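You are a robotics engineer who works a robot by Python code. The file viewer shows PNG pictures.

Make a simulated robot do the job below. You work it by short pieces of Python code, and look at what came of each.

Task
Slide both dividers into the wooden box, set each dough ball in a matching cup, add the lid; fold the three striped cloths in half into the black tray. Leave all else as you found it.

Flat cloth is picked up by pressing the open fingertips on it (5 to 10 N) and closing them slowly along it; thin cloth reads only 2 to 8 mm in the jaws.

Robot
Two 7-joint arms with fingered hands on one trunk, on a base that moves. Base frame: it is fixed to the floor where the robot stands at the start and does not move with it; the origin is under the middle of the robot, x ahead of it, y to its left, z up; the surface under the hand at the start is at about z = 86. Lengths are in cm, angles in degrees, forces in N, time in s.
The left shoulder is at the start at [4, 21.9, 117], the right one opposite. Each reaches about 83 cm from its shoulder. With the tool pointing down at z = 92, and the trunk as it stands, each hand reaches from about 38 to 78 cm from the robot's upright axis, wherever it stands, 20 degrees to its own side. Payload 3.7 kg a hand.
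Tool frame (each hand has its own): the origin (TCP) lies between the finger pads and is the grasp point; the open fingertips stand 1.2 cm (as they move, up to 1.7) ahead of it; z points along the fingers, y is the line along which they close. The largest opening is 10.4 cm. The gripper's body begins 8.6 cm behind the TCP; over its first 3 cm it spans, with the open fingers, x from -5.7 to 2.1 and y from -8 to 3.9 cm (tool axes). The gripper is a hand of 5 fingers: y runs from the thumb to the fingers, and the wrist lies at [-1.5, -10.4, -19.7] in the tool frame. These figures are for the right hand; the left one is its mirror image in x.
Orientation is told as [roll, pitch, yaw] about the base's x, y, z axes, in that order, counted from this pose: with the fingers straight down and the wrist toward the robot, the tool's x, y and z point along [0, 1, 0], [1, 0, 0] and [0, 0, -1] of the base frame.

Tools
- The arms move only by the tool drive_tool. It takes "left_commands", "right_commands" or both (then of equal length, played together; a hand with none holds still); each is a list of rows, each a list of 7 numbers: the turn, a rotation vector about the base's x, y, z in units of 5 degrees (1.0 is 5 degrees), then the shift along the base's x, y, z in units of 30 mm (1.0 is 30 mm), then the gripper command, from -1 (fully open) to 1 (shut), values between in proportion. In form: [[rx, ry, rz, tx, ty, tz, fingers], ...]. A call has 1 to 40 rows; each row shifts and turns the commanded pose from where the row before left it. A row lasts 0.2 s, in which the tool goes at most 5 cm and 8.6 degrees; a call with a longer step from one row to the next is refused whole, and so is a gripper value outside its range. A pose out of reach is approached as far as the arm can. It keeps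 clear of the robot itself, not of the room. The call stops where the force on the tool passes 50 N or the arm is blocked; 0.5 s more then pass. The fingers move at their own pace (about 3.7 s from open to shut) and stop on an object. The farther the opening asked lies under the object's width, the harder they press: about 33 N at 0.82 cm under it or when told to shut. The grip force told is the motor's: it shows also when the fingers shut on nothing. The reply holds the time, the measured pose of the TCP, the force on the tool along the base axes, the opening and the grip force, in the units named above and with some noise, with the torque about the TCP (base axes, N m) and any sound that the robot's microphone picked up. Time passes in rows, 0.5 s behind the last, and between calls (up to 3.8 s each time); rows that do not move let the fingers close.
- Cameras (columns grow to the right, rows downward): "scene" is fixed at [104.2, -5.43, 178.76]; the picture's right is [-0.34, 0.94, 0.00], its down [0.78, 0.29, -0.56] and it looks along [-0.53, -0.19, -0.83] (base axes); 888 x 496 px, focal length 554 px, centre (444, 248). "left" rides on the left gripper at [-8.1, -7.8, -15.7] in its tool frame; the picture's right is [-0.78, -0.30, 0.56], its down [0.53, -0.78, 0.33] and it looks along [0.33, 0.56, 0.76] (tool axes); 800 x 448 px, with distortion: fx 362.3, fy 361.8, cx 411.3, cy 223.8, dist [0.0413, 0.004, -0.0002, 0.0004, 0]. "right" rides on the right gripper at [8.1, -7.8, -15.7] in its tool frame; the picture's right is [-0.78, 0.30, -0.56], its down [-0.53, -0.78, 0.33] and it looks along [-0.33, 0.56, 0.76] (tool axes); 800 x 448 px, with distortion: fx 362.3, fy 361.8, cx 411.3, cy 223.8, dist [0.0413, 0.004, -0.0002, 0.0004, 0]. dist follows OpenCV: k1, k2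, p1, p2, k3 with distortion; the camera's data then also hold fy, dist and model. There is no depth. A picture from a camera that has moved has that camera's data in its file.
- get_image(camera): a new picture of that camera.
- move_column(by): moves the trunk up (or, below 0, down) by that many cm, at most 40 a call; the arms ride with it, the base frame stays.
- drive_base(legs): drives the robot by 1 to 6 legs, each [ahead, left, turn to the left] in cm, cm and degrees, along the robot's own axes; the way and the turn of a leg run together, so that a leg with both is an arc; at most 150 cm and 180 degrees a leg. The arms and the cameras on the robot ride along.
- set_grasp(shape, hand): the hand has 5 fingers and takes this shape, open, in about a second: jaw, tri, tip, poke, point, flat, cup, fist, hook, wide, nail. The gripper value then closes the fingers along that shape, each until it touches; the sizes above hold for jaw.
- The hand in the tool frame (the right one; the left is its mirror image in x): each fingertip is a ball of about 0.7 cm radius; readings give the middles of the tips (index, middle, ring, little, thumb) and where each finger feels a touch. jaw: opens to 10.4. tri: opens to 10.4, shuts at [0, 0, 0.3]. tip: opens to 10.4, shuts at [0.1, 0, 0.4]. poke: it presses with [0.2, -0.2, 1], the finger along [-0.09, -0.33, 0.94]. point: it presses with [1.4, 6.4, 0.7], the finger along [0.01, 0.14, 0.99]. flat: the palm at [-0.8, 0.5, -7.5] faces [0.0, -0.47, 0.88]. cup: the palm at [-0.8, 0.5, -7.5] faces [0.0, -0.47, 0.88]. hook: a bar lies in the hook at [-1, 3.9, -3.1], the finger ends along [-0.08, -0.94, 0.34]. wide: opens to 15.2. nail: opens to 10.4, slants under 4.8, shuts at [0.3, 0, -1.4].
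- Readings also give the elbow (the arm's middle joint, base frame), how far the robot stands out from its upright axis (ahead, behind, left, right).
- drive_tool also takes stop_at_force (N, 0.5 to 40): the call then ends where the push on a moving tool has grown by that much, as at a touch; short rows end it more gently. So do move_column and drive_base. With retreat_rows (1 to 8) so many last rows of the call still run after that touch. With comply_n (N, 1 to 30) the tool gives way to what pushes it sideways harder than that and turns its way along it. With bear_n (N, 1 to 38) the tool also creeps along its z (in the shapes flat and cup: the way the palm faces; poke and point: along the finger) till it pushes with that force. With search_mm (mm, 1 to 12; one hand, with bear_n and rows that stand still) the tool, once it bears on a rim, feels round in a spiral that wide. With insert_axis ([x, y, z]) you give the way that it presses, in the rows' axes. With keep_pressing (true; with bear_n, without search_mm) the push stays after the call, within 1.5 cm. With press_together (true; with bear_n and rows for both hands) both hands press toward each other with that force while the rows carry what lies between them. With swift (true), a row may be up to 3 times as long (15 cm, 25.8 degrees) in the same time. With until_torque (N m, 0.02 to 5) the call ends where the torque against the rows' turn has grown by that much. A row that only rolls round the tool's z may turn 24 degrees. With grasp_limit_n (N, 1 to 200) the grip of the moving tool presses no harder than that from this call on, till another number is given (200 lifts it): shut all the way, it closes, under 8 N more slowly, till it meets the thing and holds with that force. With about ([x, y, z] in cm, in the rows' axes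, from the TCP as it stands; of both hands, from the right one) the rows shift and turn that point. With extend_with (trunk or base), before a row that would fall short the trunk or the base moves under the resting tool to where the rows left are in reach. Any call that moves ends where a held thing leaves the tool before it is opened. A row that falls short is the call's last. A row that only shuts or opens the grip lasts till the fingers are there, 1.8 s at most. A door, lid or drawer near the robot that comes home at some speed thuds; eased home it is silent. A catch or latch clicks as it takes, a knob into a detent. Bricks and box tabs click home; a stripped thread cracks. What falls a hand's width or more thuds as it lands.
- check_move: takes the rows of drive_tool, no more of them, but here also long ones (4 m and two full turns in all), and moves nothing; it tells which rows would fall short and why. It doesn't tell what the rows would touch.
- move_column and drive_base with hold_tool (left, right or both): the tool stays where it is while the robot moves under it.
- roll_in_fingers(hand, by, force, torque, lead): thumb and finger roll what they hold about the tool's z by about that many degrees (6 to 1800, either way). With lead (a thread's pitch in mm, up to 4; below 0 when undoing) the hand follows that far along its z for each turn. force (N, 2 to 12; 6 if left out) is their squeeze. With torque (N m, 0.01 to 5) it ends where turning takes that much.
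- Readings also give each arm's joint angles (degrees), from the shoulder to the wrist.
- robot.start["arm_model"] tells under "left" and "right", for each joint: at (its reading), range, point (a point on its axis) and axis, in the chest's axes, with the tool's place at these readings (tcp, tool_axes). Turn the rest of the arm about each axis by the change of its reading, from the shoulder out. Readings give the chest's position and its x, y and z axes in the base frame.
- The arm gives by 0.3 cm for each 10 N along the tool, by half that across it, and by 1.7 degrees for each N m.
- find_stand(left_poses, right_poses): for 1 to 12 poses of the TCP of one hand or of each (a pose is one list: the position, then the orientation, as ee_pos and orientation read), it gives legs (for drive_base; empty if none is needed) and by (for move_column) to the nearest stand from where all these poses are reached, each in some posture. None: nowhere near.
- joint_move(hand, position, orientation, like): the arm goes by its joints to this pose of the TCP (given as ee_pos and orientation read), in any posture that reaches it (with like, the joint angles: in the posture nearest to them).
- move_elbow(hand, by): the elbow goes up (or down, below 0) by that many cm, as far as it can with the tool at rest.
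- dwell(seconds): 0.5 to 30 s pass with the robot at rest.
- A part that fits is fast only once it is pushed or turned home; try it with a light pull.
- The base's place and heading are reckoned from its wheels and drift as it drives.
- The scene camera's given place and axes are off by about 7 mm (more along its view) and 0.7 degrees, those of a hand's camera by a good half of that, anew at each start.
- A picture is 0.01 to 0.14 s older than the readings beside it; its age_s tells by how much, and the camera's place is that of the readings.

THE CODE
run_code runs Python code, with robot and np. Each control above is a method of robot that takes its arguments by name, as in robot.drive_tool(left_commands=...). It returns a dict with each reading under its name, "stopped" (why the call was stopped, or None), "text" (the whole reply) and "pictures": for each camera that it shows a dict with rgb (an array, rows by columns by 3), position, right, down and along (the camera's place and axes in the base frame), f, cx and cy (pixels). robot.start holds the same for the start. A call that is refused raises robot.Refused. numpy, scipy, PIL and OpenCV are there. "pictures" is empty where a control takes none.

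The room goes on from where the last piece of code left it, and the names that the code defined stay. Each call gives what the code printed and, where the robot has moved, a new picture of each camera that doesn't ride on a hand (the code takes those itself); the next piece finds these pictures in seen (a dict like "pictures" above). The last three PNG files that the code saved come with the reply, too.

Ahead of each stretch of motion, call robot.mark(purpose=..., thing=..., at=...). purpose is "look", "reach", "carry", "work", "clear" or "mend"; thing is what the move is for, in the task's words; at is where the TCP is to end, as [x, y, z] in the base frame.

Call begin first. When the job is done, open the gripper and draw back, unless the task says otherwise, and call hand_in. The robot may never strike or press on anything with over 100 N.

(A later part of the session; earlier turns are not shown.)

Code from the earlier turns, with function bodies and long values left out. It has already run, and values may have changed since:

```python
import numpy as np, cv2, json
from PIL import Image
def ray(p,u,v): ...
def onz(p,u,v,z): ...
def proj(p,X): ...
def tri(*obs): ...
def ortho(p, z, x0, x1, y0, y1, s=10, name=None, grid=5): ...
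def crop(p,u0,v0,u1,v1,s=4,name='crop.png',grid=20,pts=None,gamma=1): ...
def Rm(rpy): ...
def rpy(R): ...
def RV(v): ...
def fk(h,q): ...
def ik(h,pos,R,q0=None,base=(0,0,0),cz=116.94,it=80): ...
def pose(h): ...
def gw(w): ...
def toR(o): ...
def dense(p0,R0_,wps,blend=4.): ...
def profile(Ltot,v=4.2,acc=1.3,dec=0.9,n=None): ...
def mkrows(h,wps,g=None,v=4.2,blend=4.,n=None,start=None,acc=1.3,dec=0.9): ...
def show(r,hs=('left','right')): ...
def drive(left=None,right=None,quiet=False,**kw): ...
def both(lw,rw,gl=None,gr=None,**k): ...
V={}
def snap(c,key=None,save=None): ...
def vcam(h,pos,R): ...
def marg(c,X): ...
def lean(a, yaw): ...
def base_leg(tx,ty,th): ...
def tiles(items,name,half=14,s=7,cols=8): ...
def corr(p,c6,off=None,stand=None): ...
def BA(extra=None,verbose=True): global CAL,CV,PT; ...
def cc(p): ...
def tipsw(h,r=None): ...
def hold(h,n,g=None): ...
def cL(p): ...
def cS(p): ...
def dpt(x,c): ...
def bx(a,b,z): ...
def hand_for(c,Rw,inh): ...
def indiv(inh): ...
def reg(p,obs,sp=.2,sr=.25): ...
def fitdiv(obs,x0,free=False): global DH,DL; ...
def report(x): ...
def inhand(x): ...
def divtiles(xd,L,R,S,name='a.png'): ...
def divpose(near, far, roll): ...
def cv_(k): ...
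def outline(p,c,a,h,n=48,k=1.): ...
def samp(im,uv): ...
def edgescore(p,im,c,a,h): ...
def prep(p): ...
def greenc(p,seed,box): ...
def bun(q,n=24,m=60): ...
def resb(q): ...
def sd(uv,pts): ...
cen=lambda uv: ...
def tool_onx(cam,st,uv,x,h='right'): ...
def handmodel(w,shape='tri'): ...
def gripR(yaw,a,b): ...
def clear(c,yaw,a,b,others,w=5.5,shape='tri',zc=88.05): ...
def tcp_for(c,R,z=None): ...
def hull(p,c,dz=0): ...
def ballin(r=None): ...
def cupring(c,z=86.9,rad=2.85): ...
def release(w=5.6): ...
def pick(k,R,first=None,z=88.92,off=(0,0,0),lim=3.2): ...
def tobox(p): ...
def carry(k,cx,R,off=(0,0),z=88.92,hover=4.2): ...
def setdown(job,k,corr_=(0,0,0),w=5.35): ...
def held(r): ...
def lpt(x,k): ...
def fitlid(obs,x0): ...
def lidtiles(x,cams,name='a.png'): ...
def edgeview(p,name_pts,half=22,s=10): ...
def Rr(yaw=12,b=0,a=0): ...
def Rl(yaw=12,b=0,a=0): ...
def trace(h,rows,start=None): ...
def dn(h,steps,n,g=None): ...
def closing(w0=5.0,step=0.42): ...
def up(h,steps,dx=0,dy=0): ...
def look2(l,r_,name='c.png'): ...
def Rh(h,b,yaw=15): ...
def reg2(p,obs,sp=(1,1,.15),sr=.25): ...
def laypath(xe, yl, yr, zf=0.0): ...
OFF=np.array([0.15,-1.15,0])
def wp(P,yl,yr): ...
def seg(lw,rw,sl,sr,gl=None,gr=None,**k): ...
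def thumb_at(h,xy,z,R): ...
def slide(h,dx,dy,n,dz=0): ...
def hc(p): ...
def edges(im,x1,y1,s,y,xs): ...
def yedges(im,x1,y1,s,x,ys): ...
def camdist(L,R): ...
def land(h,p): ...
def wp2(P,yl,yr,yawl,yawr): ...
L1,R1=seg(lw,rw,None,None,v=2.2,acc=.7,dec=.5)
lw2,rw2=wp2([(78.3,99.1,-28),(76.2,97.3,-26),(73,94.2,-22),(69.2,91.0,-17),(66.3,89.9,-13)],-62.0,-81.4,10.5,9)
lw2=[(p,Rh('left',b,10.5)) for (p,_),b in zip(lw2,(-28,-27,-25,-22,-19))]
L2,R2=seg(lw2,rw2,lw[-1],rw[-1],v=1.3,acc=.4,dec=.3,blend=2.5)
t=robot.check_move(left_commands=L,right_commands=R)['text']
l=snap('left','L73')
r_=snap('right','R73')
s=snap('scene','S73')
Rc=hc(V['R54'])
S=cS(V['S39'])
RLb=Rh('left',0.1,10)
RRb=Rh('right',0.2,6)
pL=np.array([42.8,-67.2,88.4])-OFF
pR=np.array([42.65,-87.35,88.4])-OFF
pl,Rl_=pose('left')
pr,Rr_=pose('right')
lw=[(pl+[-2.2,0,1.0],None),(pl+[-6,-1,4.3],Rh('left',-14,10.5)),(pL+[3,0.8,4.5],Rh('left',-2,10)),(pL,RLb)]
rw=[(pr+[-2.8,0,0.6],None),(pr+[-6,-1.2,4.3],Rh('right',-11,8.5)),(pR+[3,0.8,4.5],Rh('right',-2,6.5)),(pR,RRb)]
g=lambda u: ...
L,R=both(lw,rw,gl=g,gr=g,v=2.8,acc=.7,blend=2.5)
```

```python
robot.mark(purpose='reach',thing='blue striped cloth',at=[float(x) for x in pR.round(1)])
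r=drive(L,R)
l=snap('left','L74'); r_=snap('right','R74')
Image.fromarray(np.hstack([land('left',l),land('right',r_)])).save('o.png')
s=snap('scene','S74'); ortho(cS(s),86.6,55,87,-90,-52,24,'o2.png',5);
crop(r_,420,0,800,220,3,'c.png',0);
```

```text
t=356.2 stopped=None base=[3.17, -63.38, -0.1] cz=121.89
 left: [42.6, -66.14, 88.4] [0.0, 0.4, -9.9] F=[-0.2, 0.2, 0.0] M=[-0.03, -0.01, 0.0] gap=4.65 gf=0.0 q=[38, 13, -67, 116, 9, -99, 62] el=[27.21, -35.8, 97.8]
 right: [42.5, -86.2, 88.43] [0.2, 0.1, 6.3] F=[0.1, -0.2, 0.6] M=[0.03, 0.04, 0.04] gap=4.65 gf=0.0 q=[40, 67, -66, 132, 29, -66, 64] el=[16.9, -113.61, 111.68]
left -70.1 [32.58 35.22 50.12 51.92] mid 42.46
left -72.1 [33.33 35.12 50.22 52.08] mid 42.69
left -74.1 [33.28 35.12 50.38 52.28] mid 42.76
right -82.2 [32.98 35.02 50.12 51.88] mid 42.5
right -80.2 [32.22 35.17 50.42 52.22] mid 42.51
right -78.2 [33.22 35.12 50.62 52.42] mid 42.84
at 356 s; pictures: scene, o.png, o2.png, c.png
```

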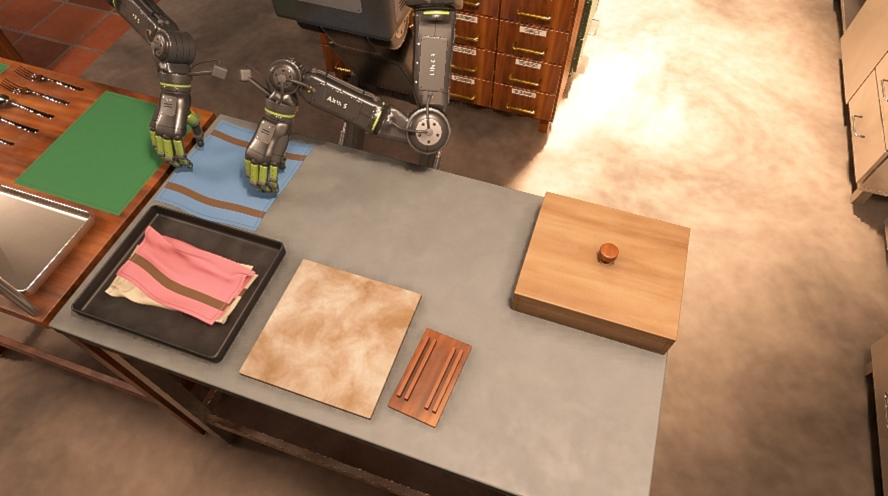

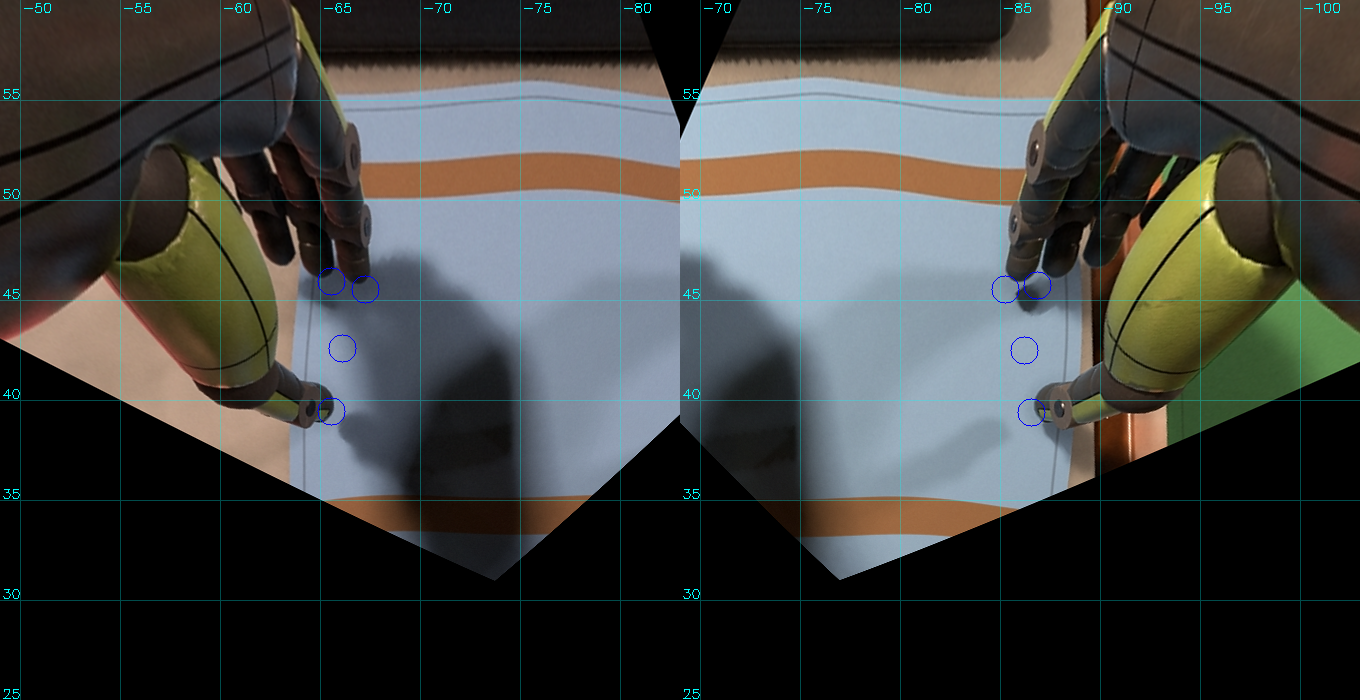

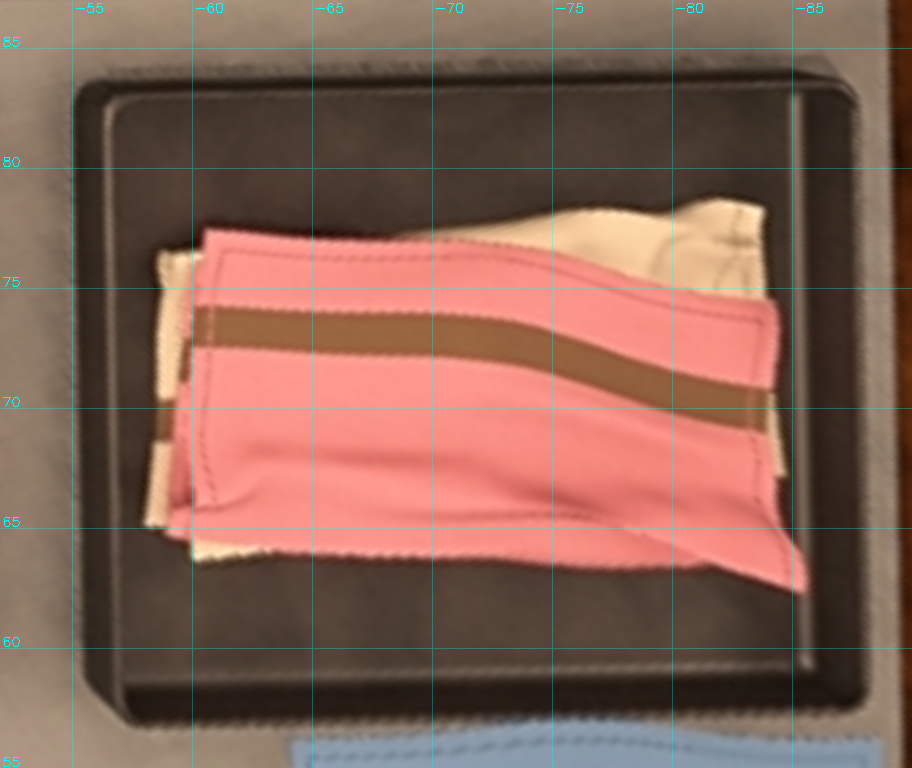

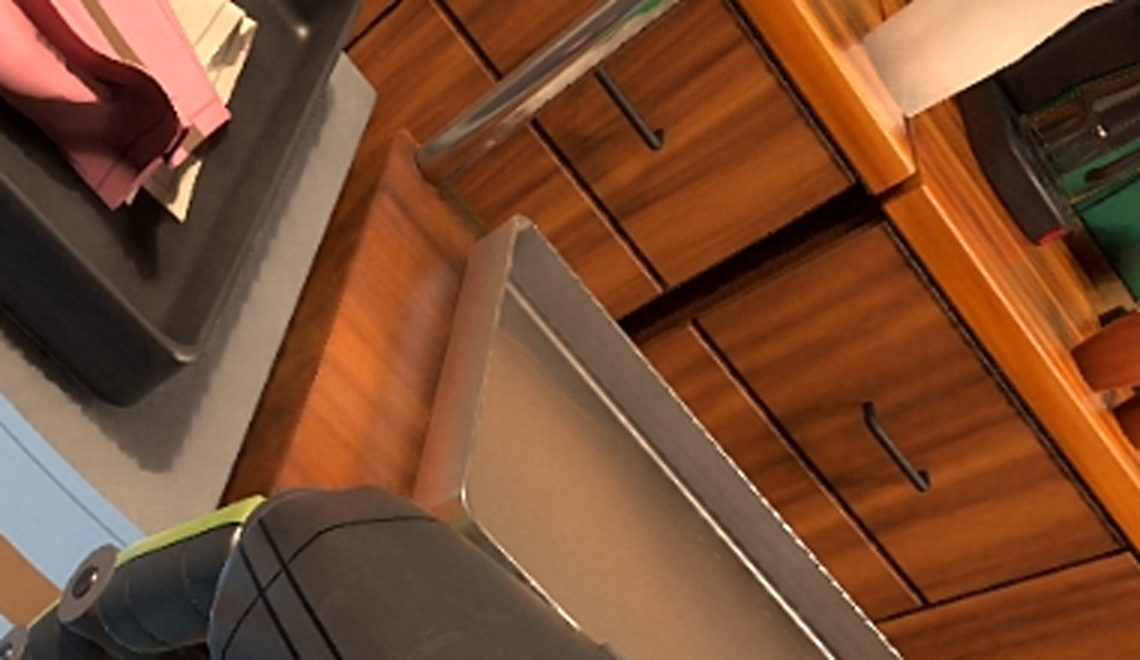

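```python
crop(r_,340,0,540,110,8,'c.png',10,gamma=.6); crop(l,300,0,560,130,6,'c2.png',10,gamma=.6); crop(s,95,210,275,340,8,'c3.png',10)
Image.fromarray(r_['rgb']).save('r.png')
```

```text
at 356 s; pictures: c2.png, c3.png, r.png
```

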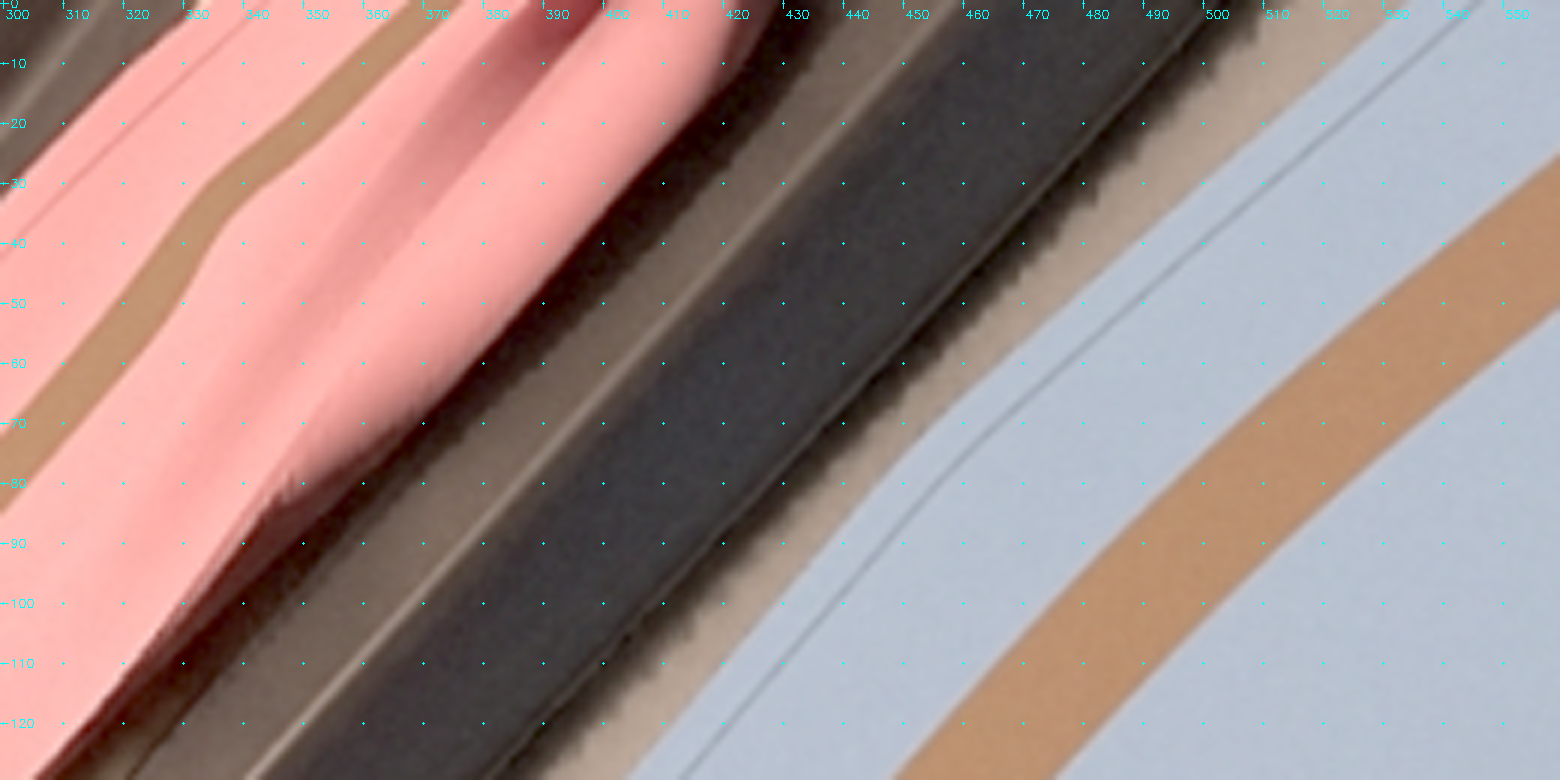

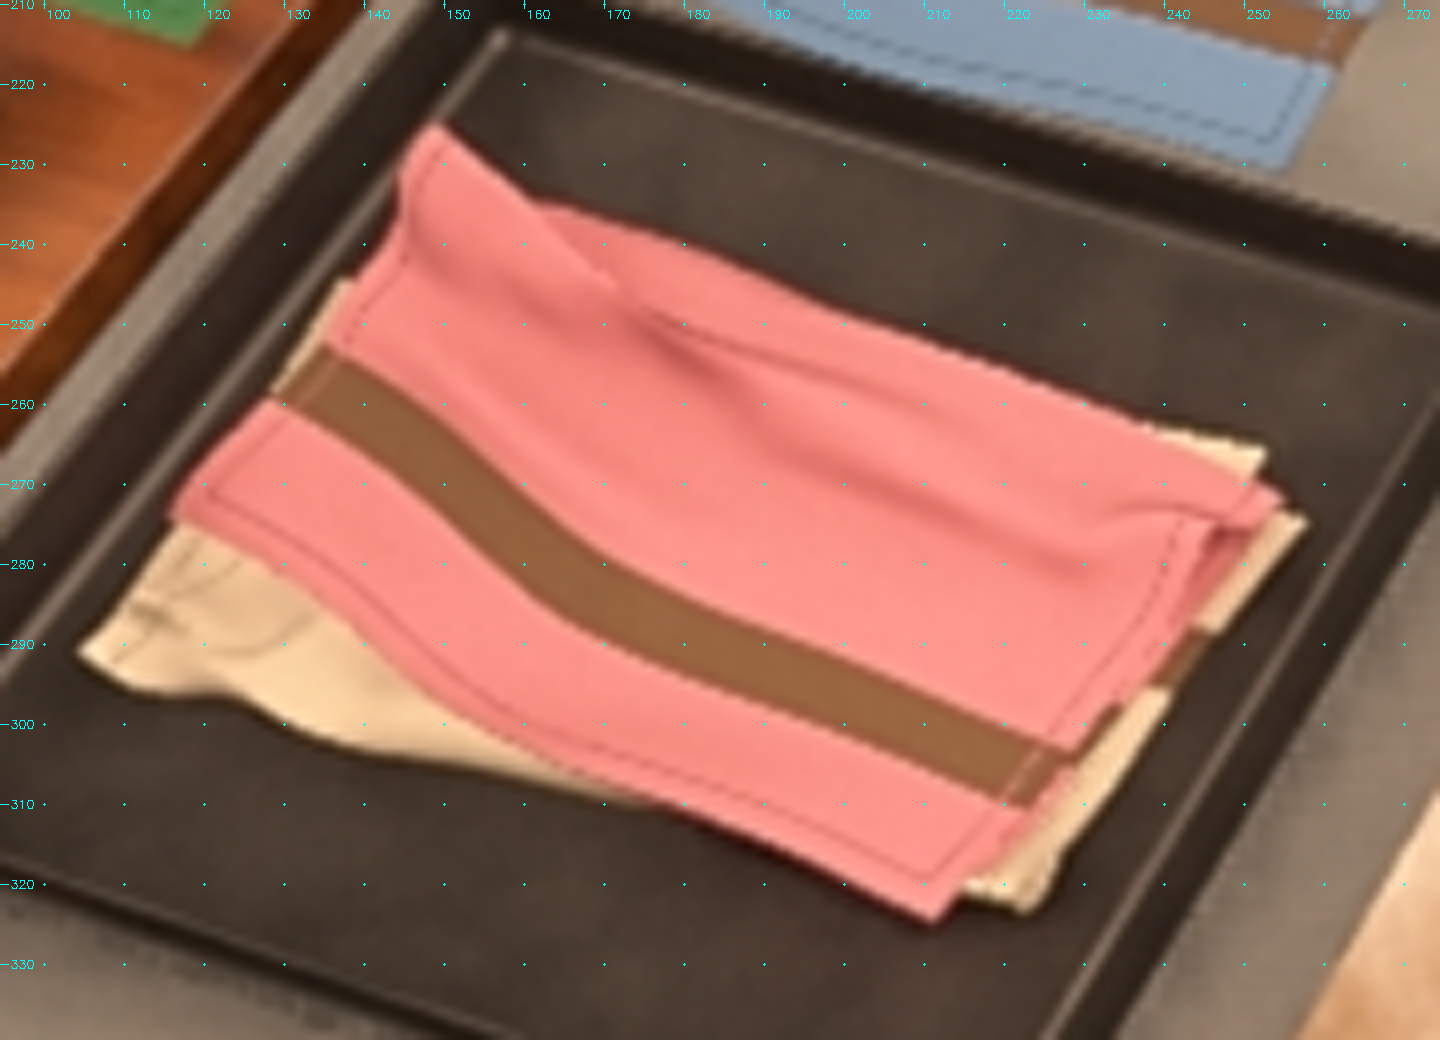

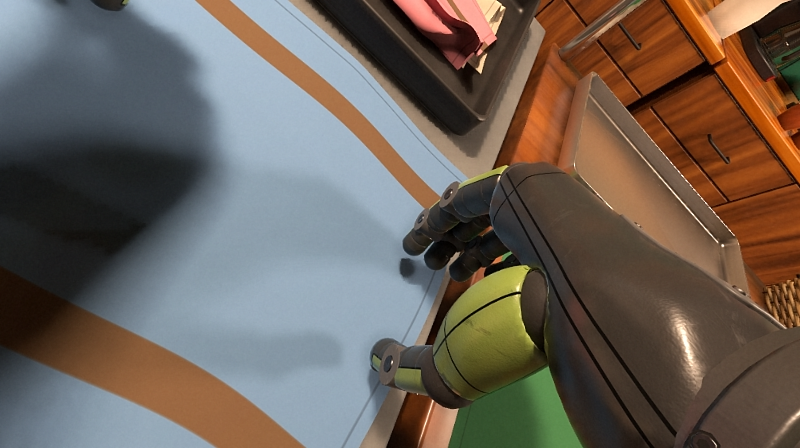

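```python
crop(r_,380,0,520,90,10,'c.png',10,gamma=.55)
Rc=hc(V['R74']); S=cS(V['S74'])
for uv in ((470,27),(476,36),(479,43)): print(uv,tri((Rc,*uv),(S,149,224.5)))
print('top corner',tri((Rc,496.5,39),(S,116,274)))
print('low lobe',onz(Rc,457,69,86.1))
```

```text
(470, 27) (array([ 63.76, -81.94,  89.96]), [0.53, 0.53])
(476, 36) (array([ 63.64, -82.52,  89.7 ]), [0.25, 0.25])
(479, 43) (array([ 63.52, -82.93,  89.46]), [0.09, 0.09])
top corner (array([ 74.15, -84.9 ,  85.76]), [0.0, 0.0])
low lobe [ 64.19832964 -83.12603383  86.1       ]
at 356 s; pictures: c.png
```

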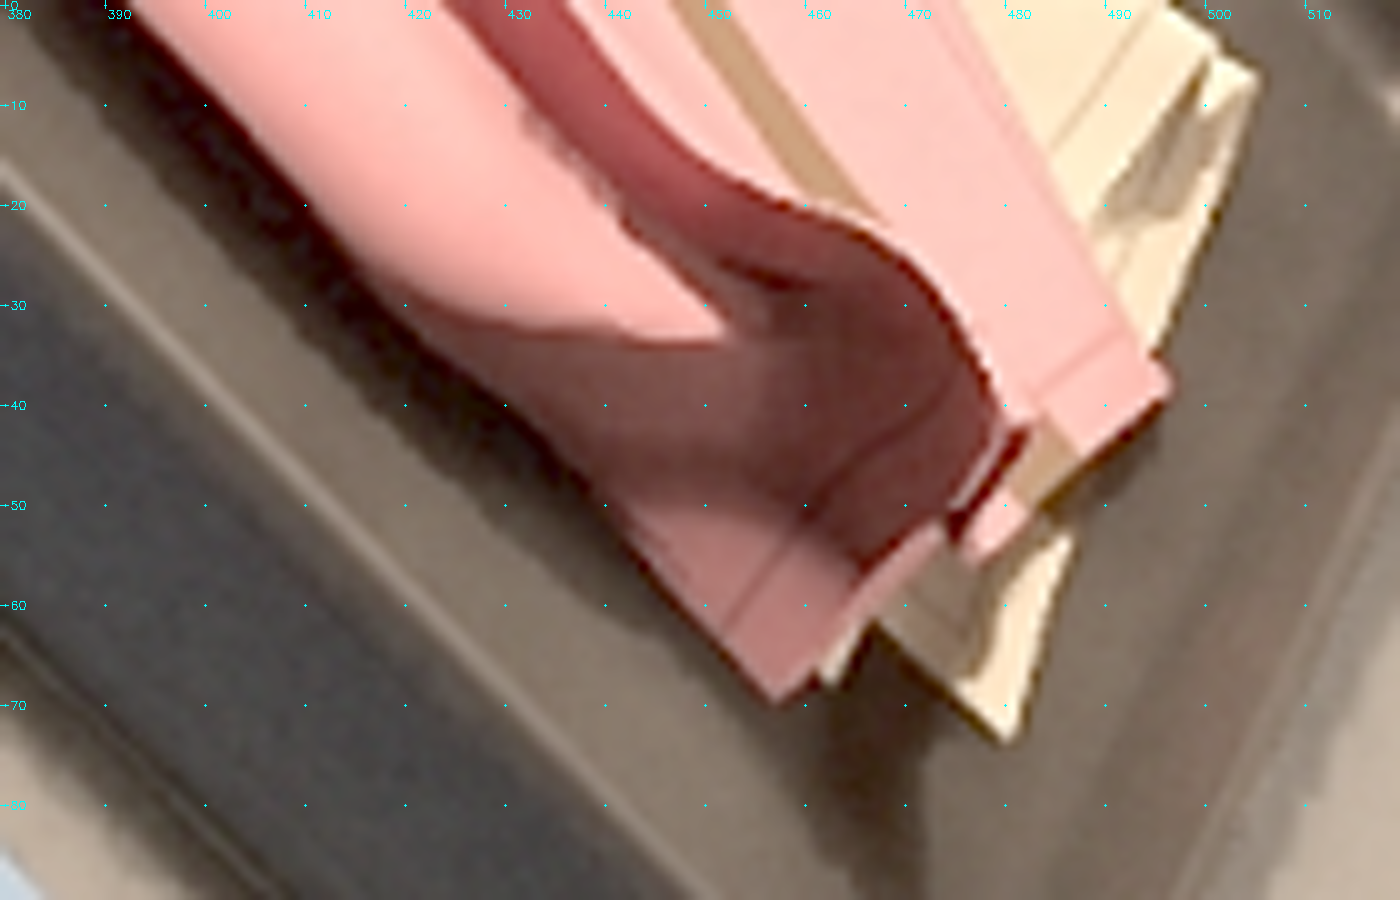

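```python
L=dn('left',[.55,.4,.1],7); R=dn('right',[.55,.4,.1],7)
L[0][3]=0.22/3; R[0][3]=-0.05/3; L[0][1]=-0.2/5
r=drive(L,R,bear_n=4.5,grasp_limit_n=7.9)
print(r['left_fingertips'],r['right_fingertips'])
```

```text
t=358.1 stopped=None base=[3.17, -63.38, -0.1] cz=121.87
 left: [42.8, -66.14, 86.99] [0.0, 0.4, -9.9] F=[-0.9, -0.3, 3.0] M=[-0.03, -0.05, -0.03] gap=4.78 gf=0.0 q=[37, 14, -68, 114, 8, -96, 62] el=[26.71, -35.59, 97.5]
 right: [42.52, -86.25, 87.08] [0.1, 0.0, 6.2] F=[0.3, -1.3, 4.0] M=[0.0, 0.01, 0.05] gap=4.81 gf=0.2 q=[38, 66, -66, 130, 26, -64, 65] el=[16.8, -113.42, 111.19]
 left_mean force: [-0.71, 0.08, 5.27]
 right_mean force: [0.35, -1.25, 4.73]
[[-0.62, 3.1, 0.36], [1.12, 3.16, 0.5], [2.63, 3.03, -0.06], [4.35, 3.33, -1.16], [0.03, -3.23, 0.31]] [[0.73, 2.98, 0.32], [-1.04, 3.14, 0.43], [-2.76, 3.11, 0.0], [-4.31, 3.4, -1.21], [-0.03, -3.17, 0.23]]
at 358 s; pictures: scene
```

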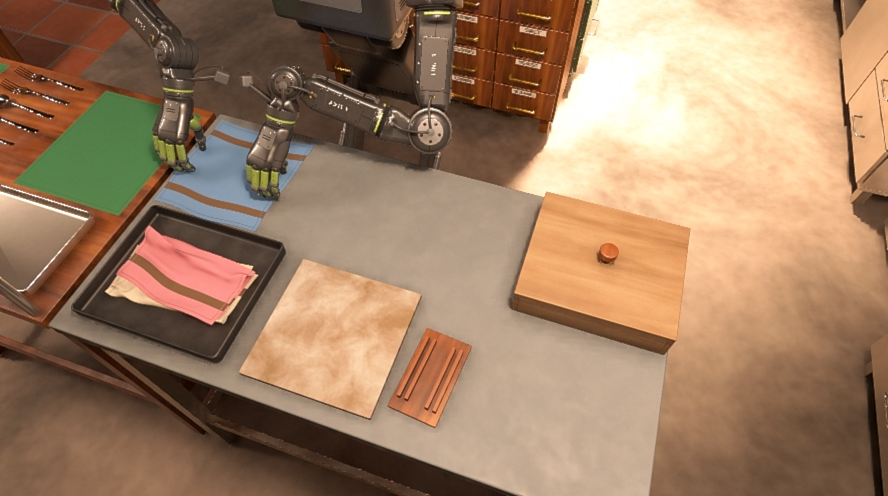

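```python
r=drive(hold('left',2)+hold('left',8,1.0),hold('right',2)+hold('right',8,1.0),bear_n=4.4,grasp_limit_n=7.9)
print(r['left_fingertips'],r['right_fingertips'])
l=snap('left','L75'); r_=snap('right','R75'); look2(l,r_)
s=snap('scene','S75'); ortho(cS(s),85.65,24,60,-96,-58,20,'o.png',5);
```

```text
t=361.4 stopped=stopped in row 3 (left hand): the held thing left the tool; the commanded pose is now the measured one base=[3.18, -63.38, -0.1] cz=121.87
 left: [42.91, -66.15, 87.05] [0.0, 0.3, -9.9] F=[1.2, -0.4, 1.4] M=[-0.04, -0.05, -0.04] gap=0.72 gf=0.1 q=[37, 13, -68, 114, 8, -96, 62] el=[26.79, -35.58, 97.49]
 right: [42.45, -86.15, 87.19] [0.2, 0.2, 6.3] F=[-1.0, 0.1, 2.4] M=[0.03, 0.08, 0.05] gap=0.0 gf=8.2 q=[38, 66, -66, 130, 27, -65, 64] el=[16.8, -113.42, 111.19]
 left_mean force: [0.28, -0.22, 4.39]
 right_mean force: [0.13, -0.13, 4.69]
[[-0.64, 0.83, 0.41], [1.17, 2.26, 0.47], [2.73, 1.05, -0.03], [4.31, 1.04, -1.23], [-0.01, -0.6, 0.32]] [[0.49, -0.2, 0.32], [-1.13, 0.52, 0.33], [-2.74, -0.12, 0.12], [-4.23, 0.05, -1.18], [0.04, -1.5, 0.39]]
at 362 s; pictures: scene, c.png, o.png
```

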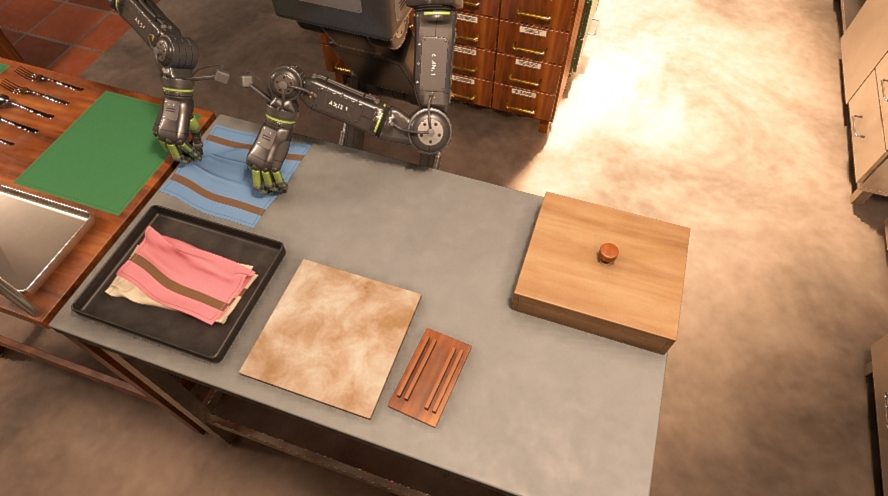

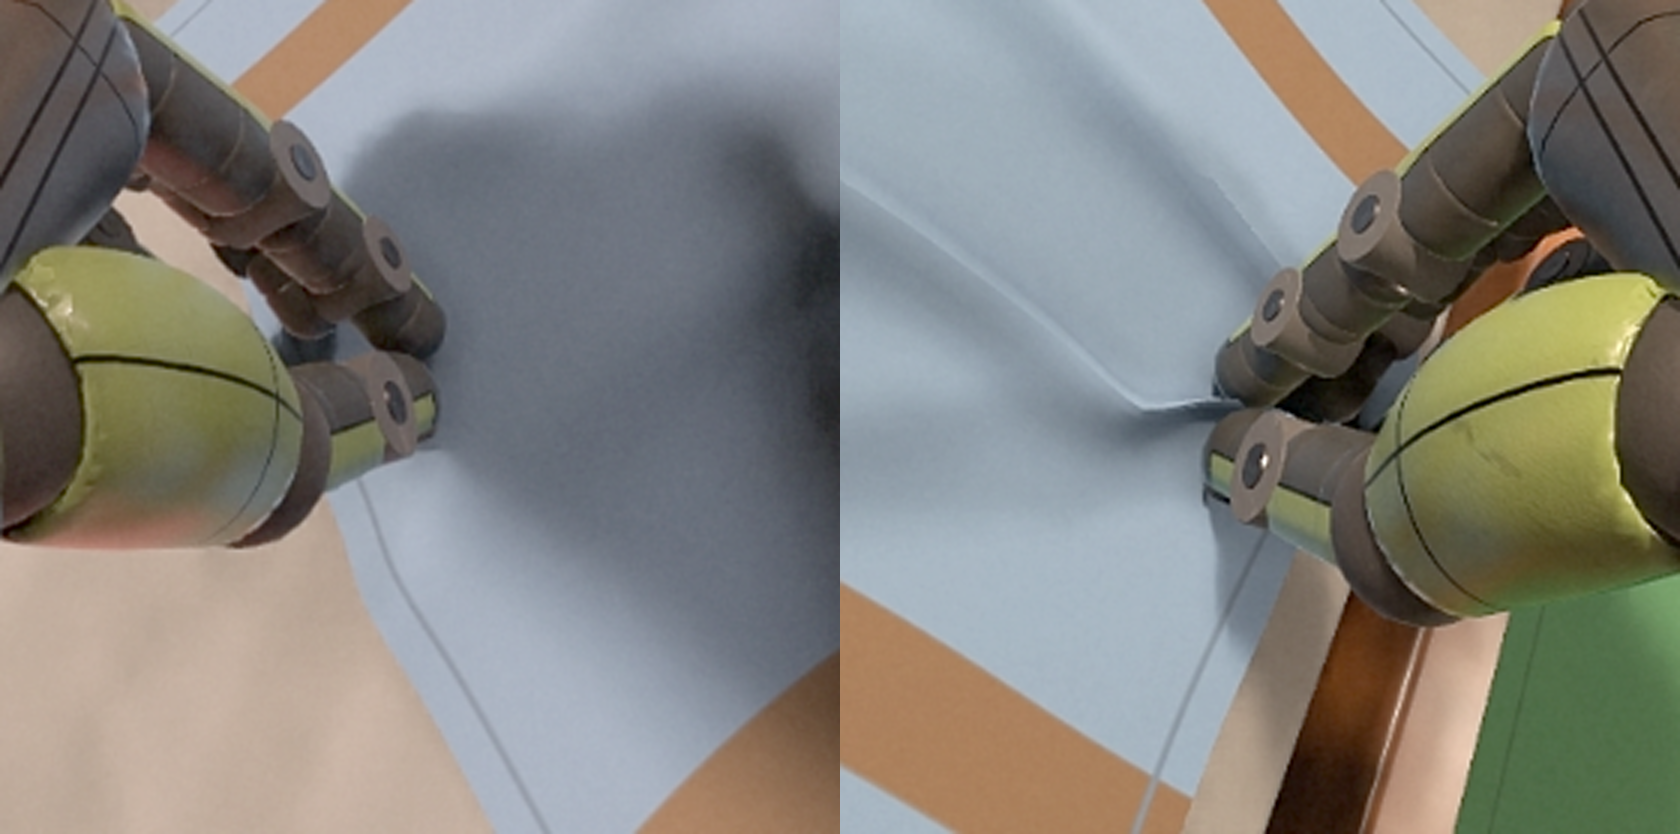

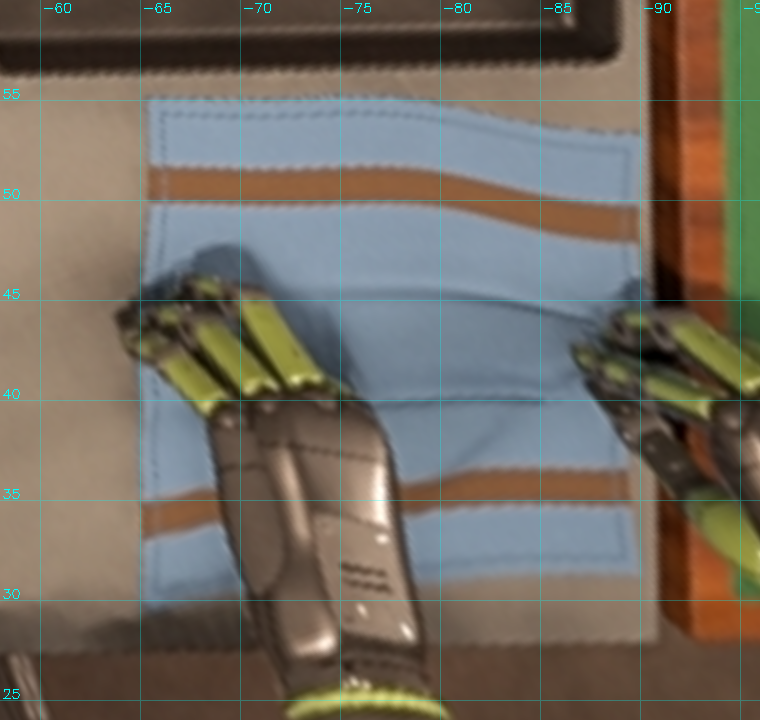

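```python
robot.mark(purpose='mend',thing='blue striped cloth',at=[42.3,-86.2,88.6])
def upg(steps,gs,dx=0):
    T=sum(steps); return [[0,0,0,dx*d/T/3,0,d/3,g] for d,g in zip(steps,gs)]
L=upg([.4,.6,.3,0.01],[1,gw(4.6),gw(4.6),gw(4.6)])+hold('left',3,gw(4.6))
R=upg([.3,.6,.5,.2],[1,1,1,1])+hold('right',3,gw(4.0))
r=drive(L,R)
print(r['left_fingertips'],r['right_fingertips'])
l=snap('left','L76'); r_=snap('right','R76'); look2(l,r_)
s=snap('scene','S76')
A=[ortho(cc(l),85.65,28,58,-78,-59,24,None,5),ortho(cc(r_),85.65,28,58,-92,-73,24,None,5),ortho(cS(s),85.65,28,58,-94,-61,24,None,5)]
Image.fromarray(np.hstack(A)).save('o.png')
```

```text
t=364.1 stopped=None base=[3.17, -63.38, -0.1] cz=121.88
 left: [42.87, -66.14, 88.32] [0.0, 0.4, -9.9] F=[-0.2, 0.2, 0.0] M=[-0.03, -0.03, -0.01] gap=4.59 gf=0.1 q=[38, 13, -66, 115, 9, -98, 61] el=[27.1, -35.9, 97.81]
 right: [42.51, -86.18, 88.75] [0.2, 0.2, 6.3] F=[0.2, -0.2, 0.3] M=[0.03, 0.05, 0.04] gap=3.83 gf=0.1 q=[40, 67, -65, 132, 29, -66, 64] el=[16.9, -113.6, 111.8]
 left_mean force: [-0.19, 0.19, -0.13]
 right_mean force: [0.22, -0.13, 0.33]
[[-0.63, 3.05, 0.4], [1.16, 3.02, 0.4], [2.77, 3.07, -0.02], [4.23, 3.2, -1.28], [0.03, -3.1, 0.32]] [[0.57, 2.7, 0.44], [-1.12, 2.69, 0.44], [-2.84, 2.86, -0.03], [-4.24, 3.03, -1.21], [0.05, -2.77, 0.25]]
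at 364 s; pictures: scene, c.png, o.png
```

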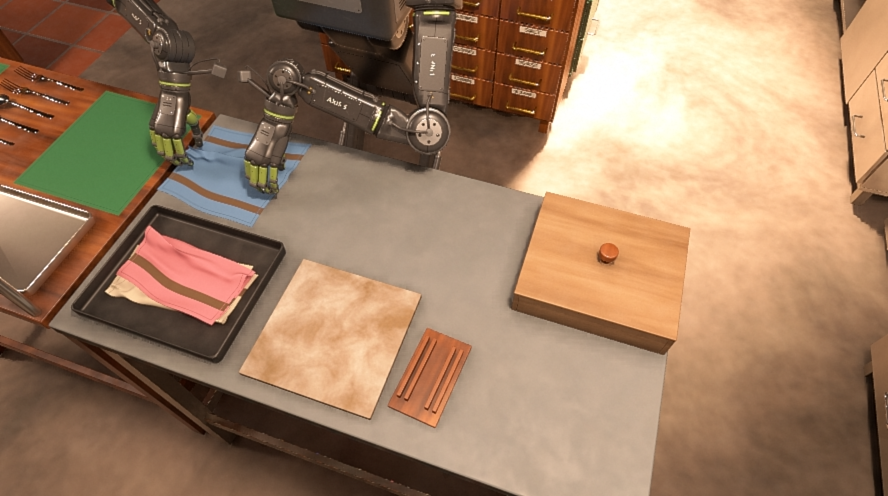

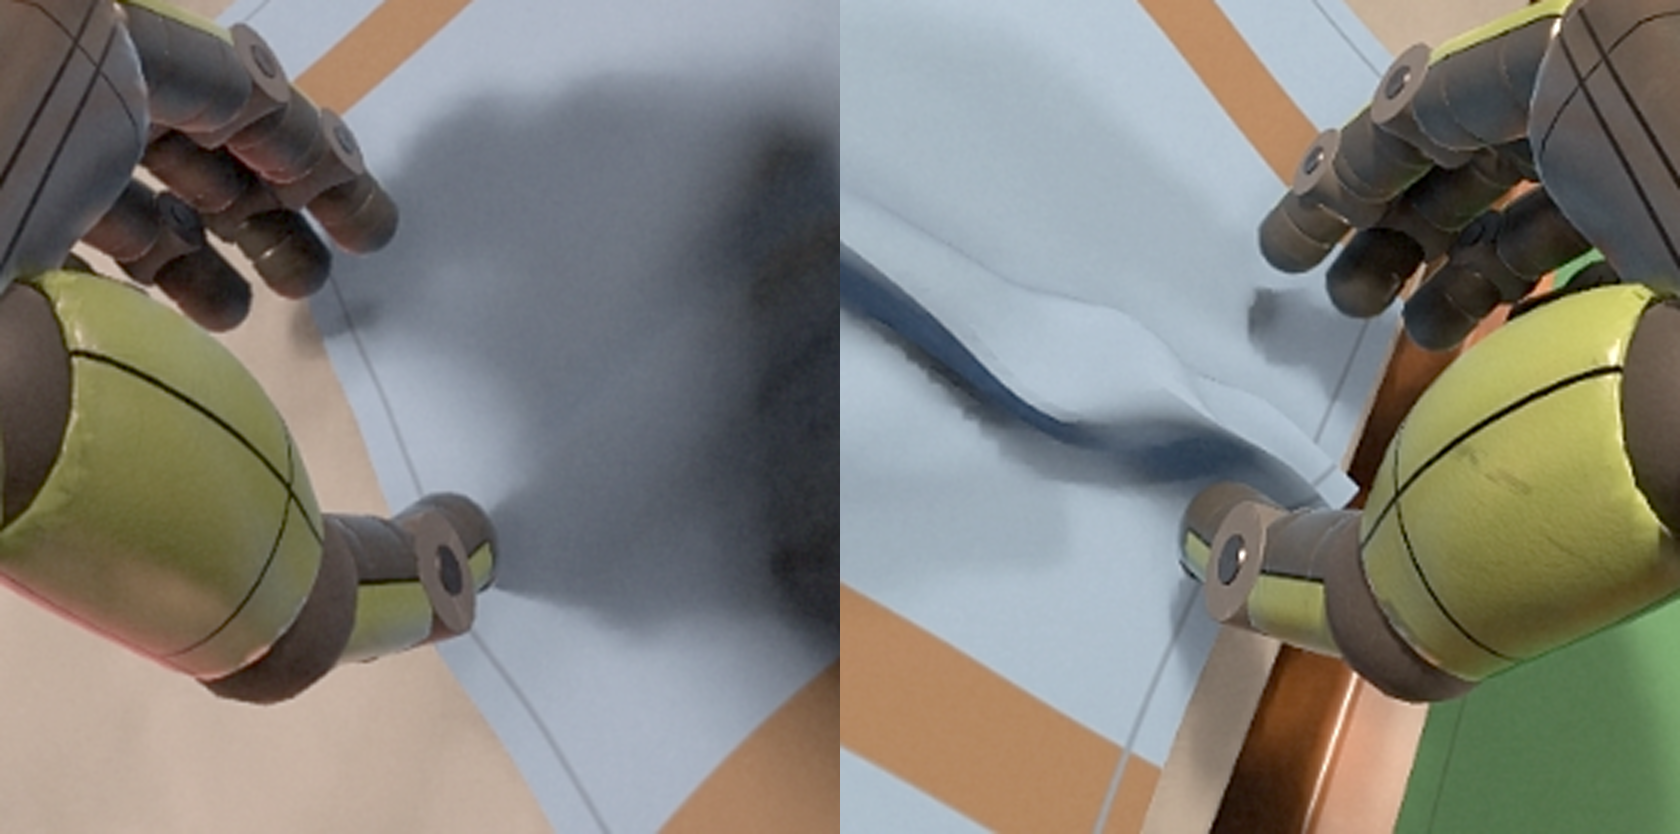

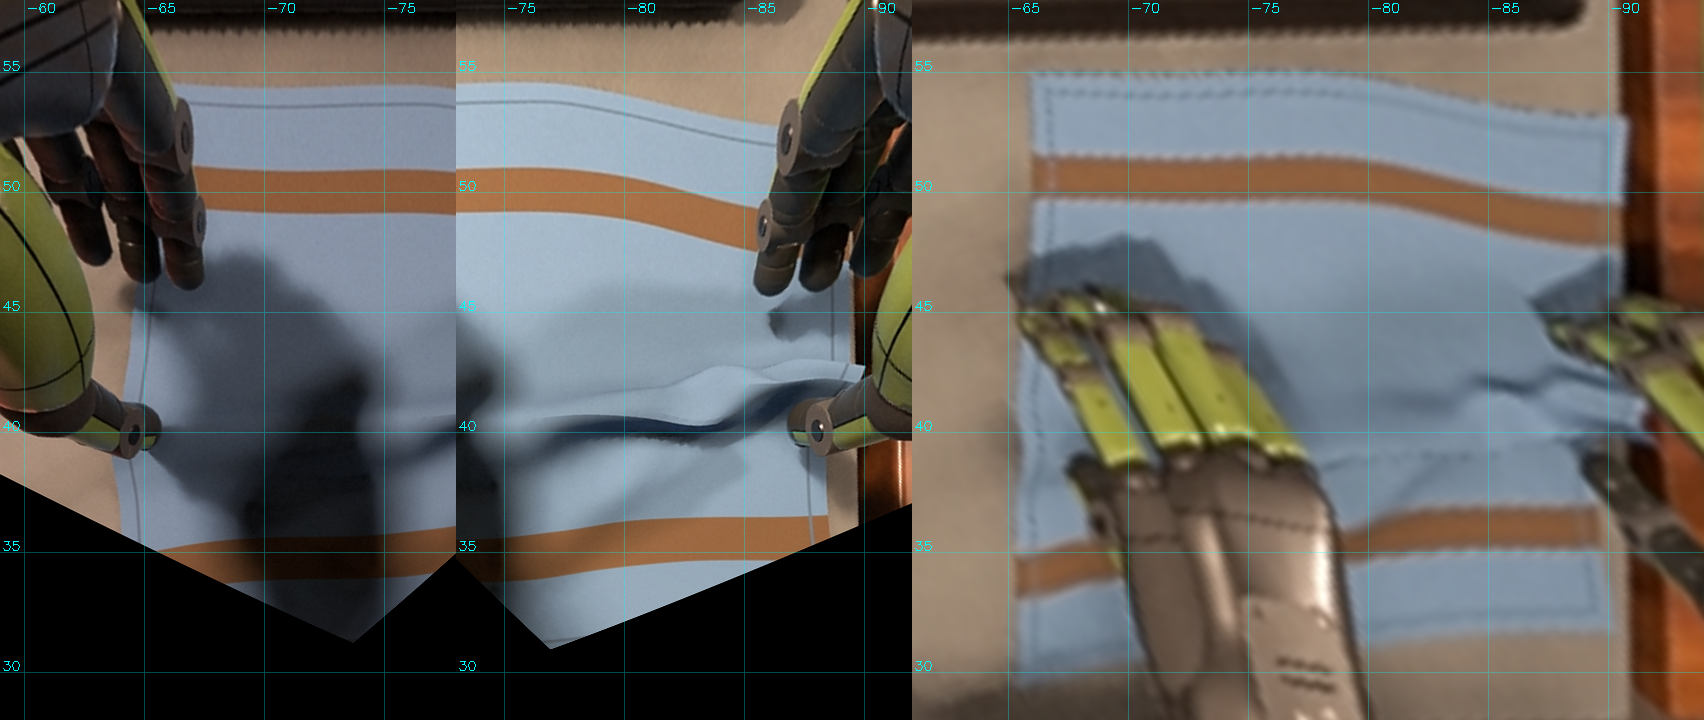

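```python
robot.mark(purpose='reach',thing='blue striped cloth',at=[42.2,-86.6,87.1])
L,R=both([([42.15,-66.55,87.55],Rh('left',-0.25,10))],[([42.2,-86.6,87.6],Rh('right',0.1,6.3))],gl=gw(4.6),gr=gw(3.8),v=.5,acc=.3,dec=.2)
r=drive(L,R)
r=drive(dn('left',[.25,.1],6),dn('right',[.25,.1],6),bear_n=4.8,grasp_limit_n=7.9)
print(r['left_fingertips'],r['right_fingertips'])
l=snap('left','L77'); r_=snap('right','R77'); look2(l,r_)
```

```text
t=365.4 stopped=None base=[3.17, -63.38, -0.1] cz=121.88
 left: [42.12, -66.53, 87.51] [-0.1, -0.2, -9.9] F=[-0.1, 0.5, 0.2] M=[-0.05, 0.0, -0.03] gap=4.59 gf=0.0 q=[37, 13, -68, 115, 7, -98, 62] el=[26.6, -36.01, 97.29]
 right: [42.18, -86.63, 87.63] [0.2, 0.2, 6.3] F=[0.2, -0.4, 0.6] M=[0.05, 0.06, 0.05] gap=3.78 gf=0.1 q=[38, 68, -66, 131, 27, -64, 64] el=[16.42, -113.71, 111.7]
t=366.8 stopped=None base=[3.17, -63.38, -0.1] cz=121.9
 left: [42.11, -66.61, 86.98] [-0.2, -0.3, -9.9] F=[0.1, 0.2, 5.6] M=[0.04, 0.09, 0.01] gap=4.65 gf=0.0 q=[36, 13, -68, 115, 6, -97, 62] el=[26.39, -35.91, 97.1]
 right: [42.16, -86.53, 87.09] [0.2, 0.1, 6.4] F=[0.6, -0.9, 3.7] M=[0.03, 0.09, 0.08] gap=3.81 gf=0.1 q=[38, 67, -66, 131, 26, -64, 64] el=[16.4, -113.59, 111.41]
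 left_mean force: [0.1, 0.28, 5.39]
 right_mean force: [0.41, -0.54, 5.14]
[[-0.63, 3.05, 0.4], [1.16, 3.02, 0.4], [2.77, 3.07, -0.02], [4.23, 3.2, -1.28], [0.03, -3.1, 0.32]] [[0.56, 2.59, 0.33], [-1.1, 2.63, 0.44], [-2.67, 2.7, 0.02], [-4.15, 2.92, -1.18], [-0.02, -2.73, 0.37]]
at 367 s; pictures: scene, c.png
```

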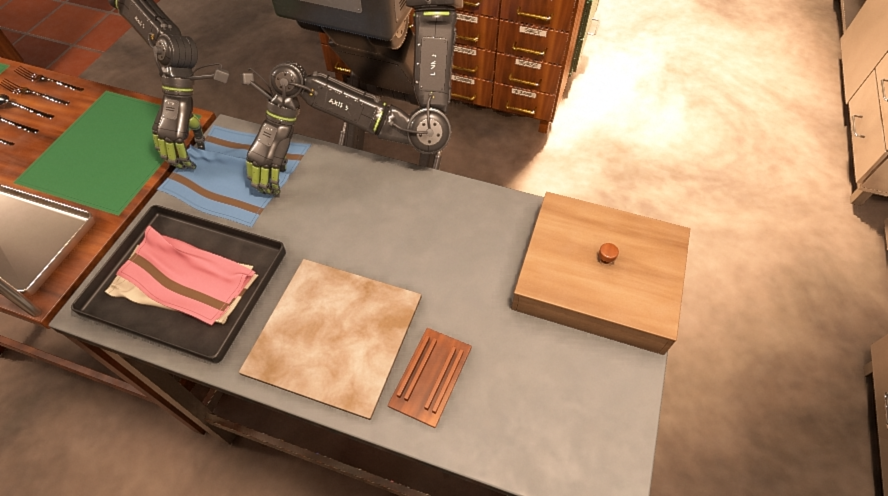

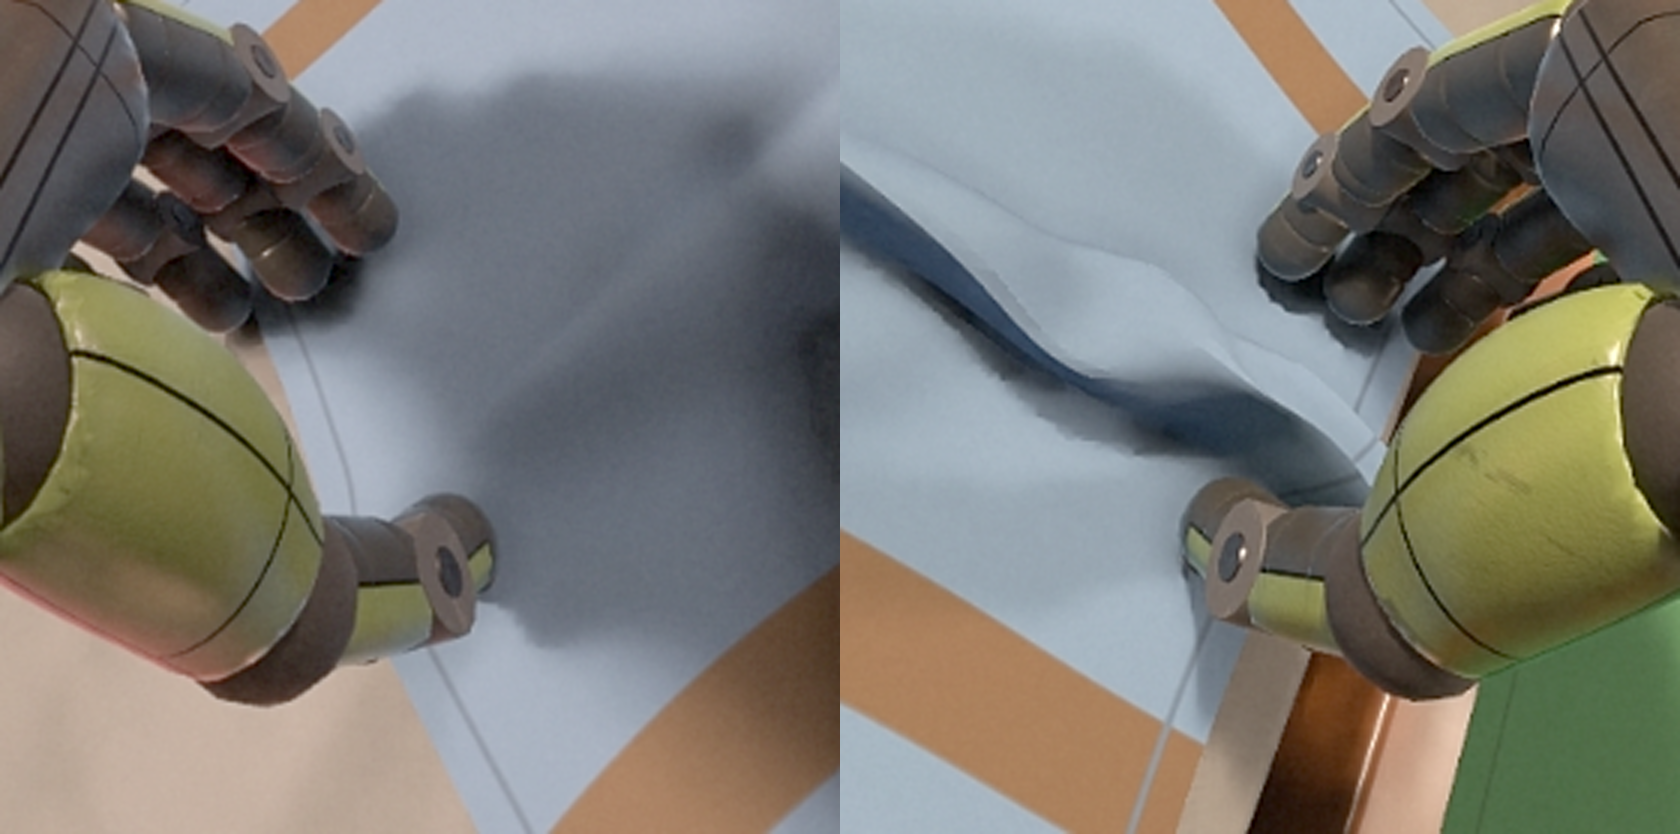

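```python
L=hold('left',2)+hold('left',8,1.0); L[0][1]=0.22/5
r=drive(L,hold('right',2)+hold('right',8,1.0),bear_n=4.6,grasp_limit_n=7.9)
print(r['left_fingertips'],r['right_fingertips'])
l=snap('left','L78'); r_=snap('right','R78'); look2(l,r_)
s=snap('scene','S78'); ortho(cS(s),85.65,24,60,-96,-58,20,'o.png',5);
```

```text
t=371.3 stopped=None base=[3.17, -63.38, -0.1] cz=121.88
 left: [42.09, -66.68, 87.01] [-0.3, -0.3, -10.0] F=[0.1, -1.9, 4.9] M=[-0.01, 0.03, 0.02] gap=0.27 gf=7.8 q=[36, 13, -68, 115, 6, -96, 62] el=[26.3, -36.01, 97.1]
 right: [42.08, -86.57, 87.1] [0.3, 0.3, 6.3] F=[-2.2, 0.6, 4.5] M=[-0.02, 0.14, 0.01] gap=0.09 gf=7.9 q=[38, 67, -66, 131, 27, -64, 64] el=[16.4, -113.59, 111.41]
 left_mean force: [0.58, -0.59, 4.5]
 right_mean force: [-1.3, 0.16, 4.66]
[[-0.47, -0.29, 0.2], [1.12, 0.6, 0.24], [2.79, 0.03, -0.05], [4.38, 0.1, -1.17], [0.05, -1.18, 0.19]] [[0.65, 0.34, 0.39], [-1.13, 0.97, 0.32], [-2.86, -0.01, 0.13], [-4.26, 0.13, -1.26], [-0.07, -1.09, 0.3]]
at 371 s; pictures: scene, c.png, o.png
```

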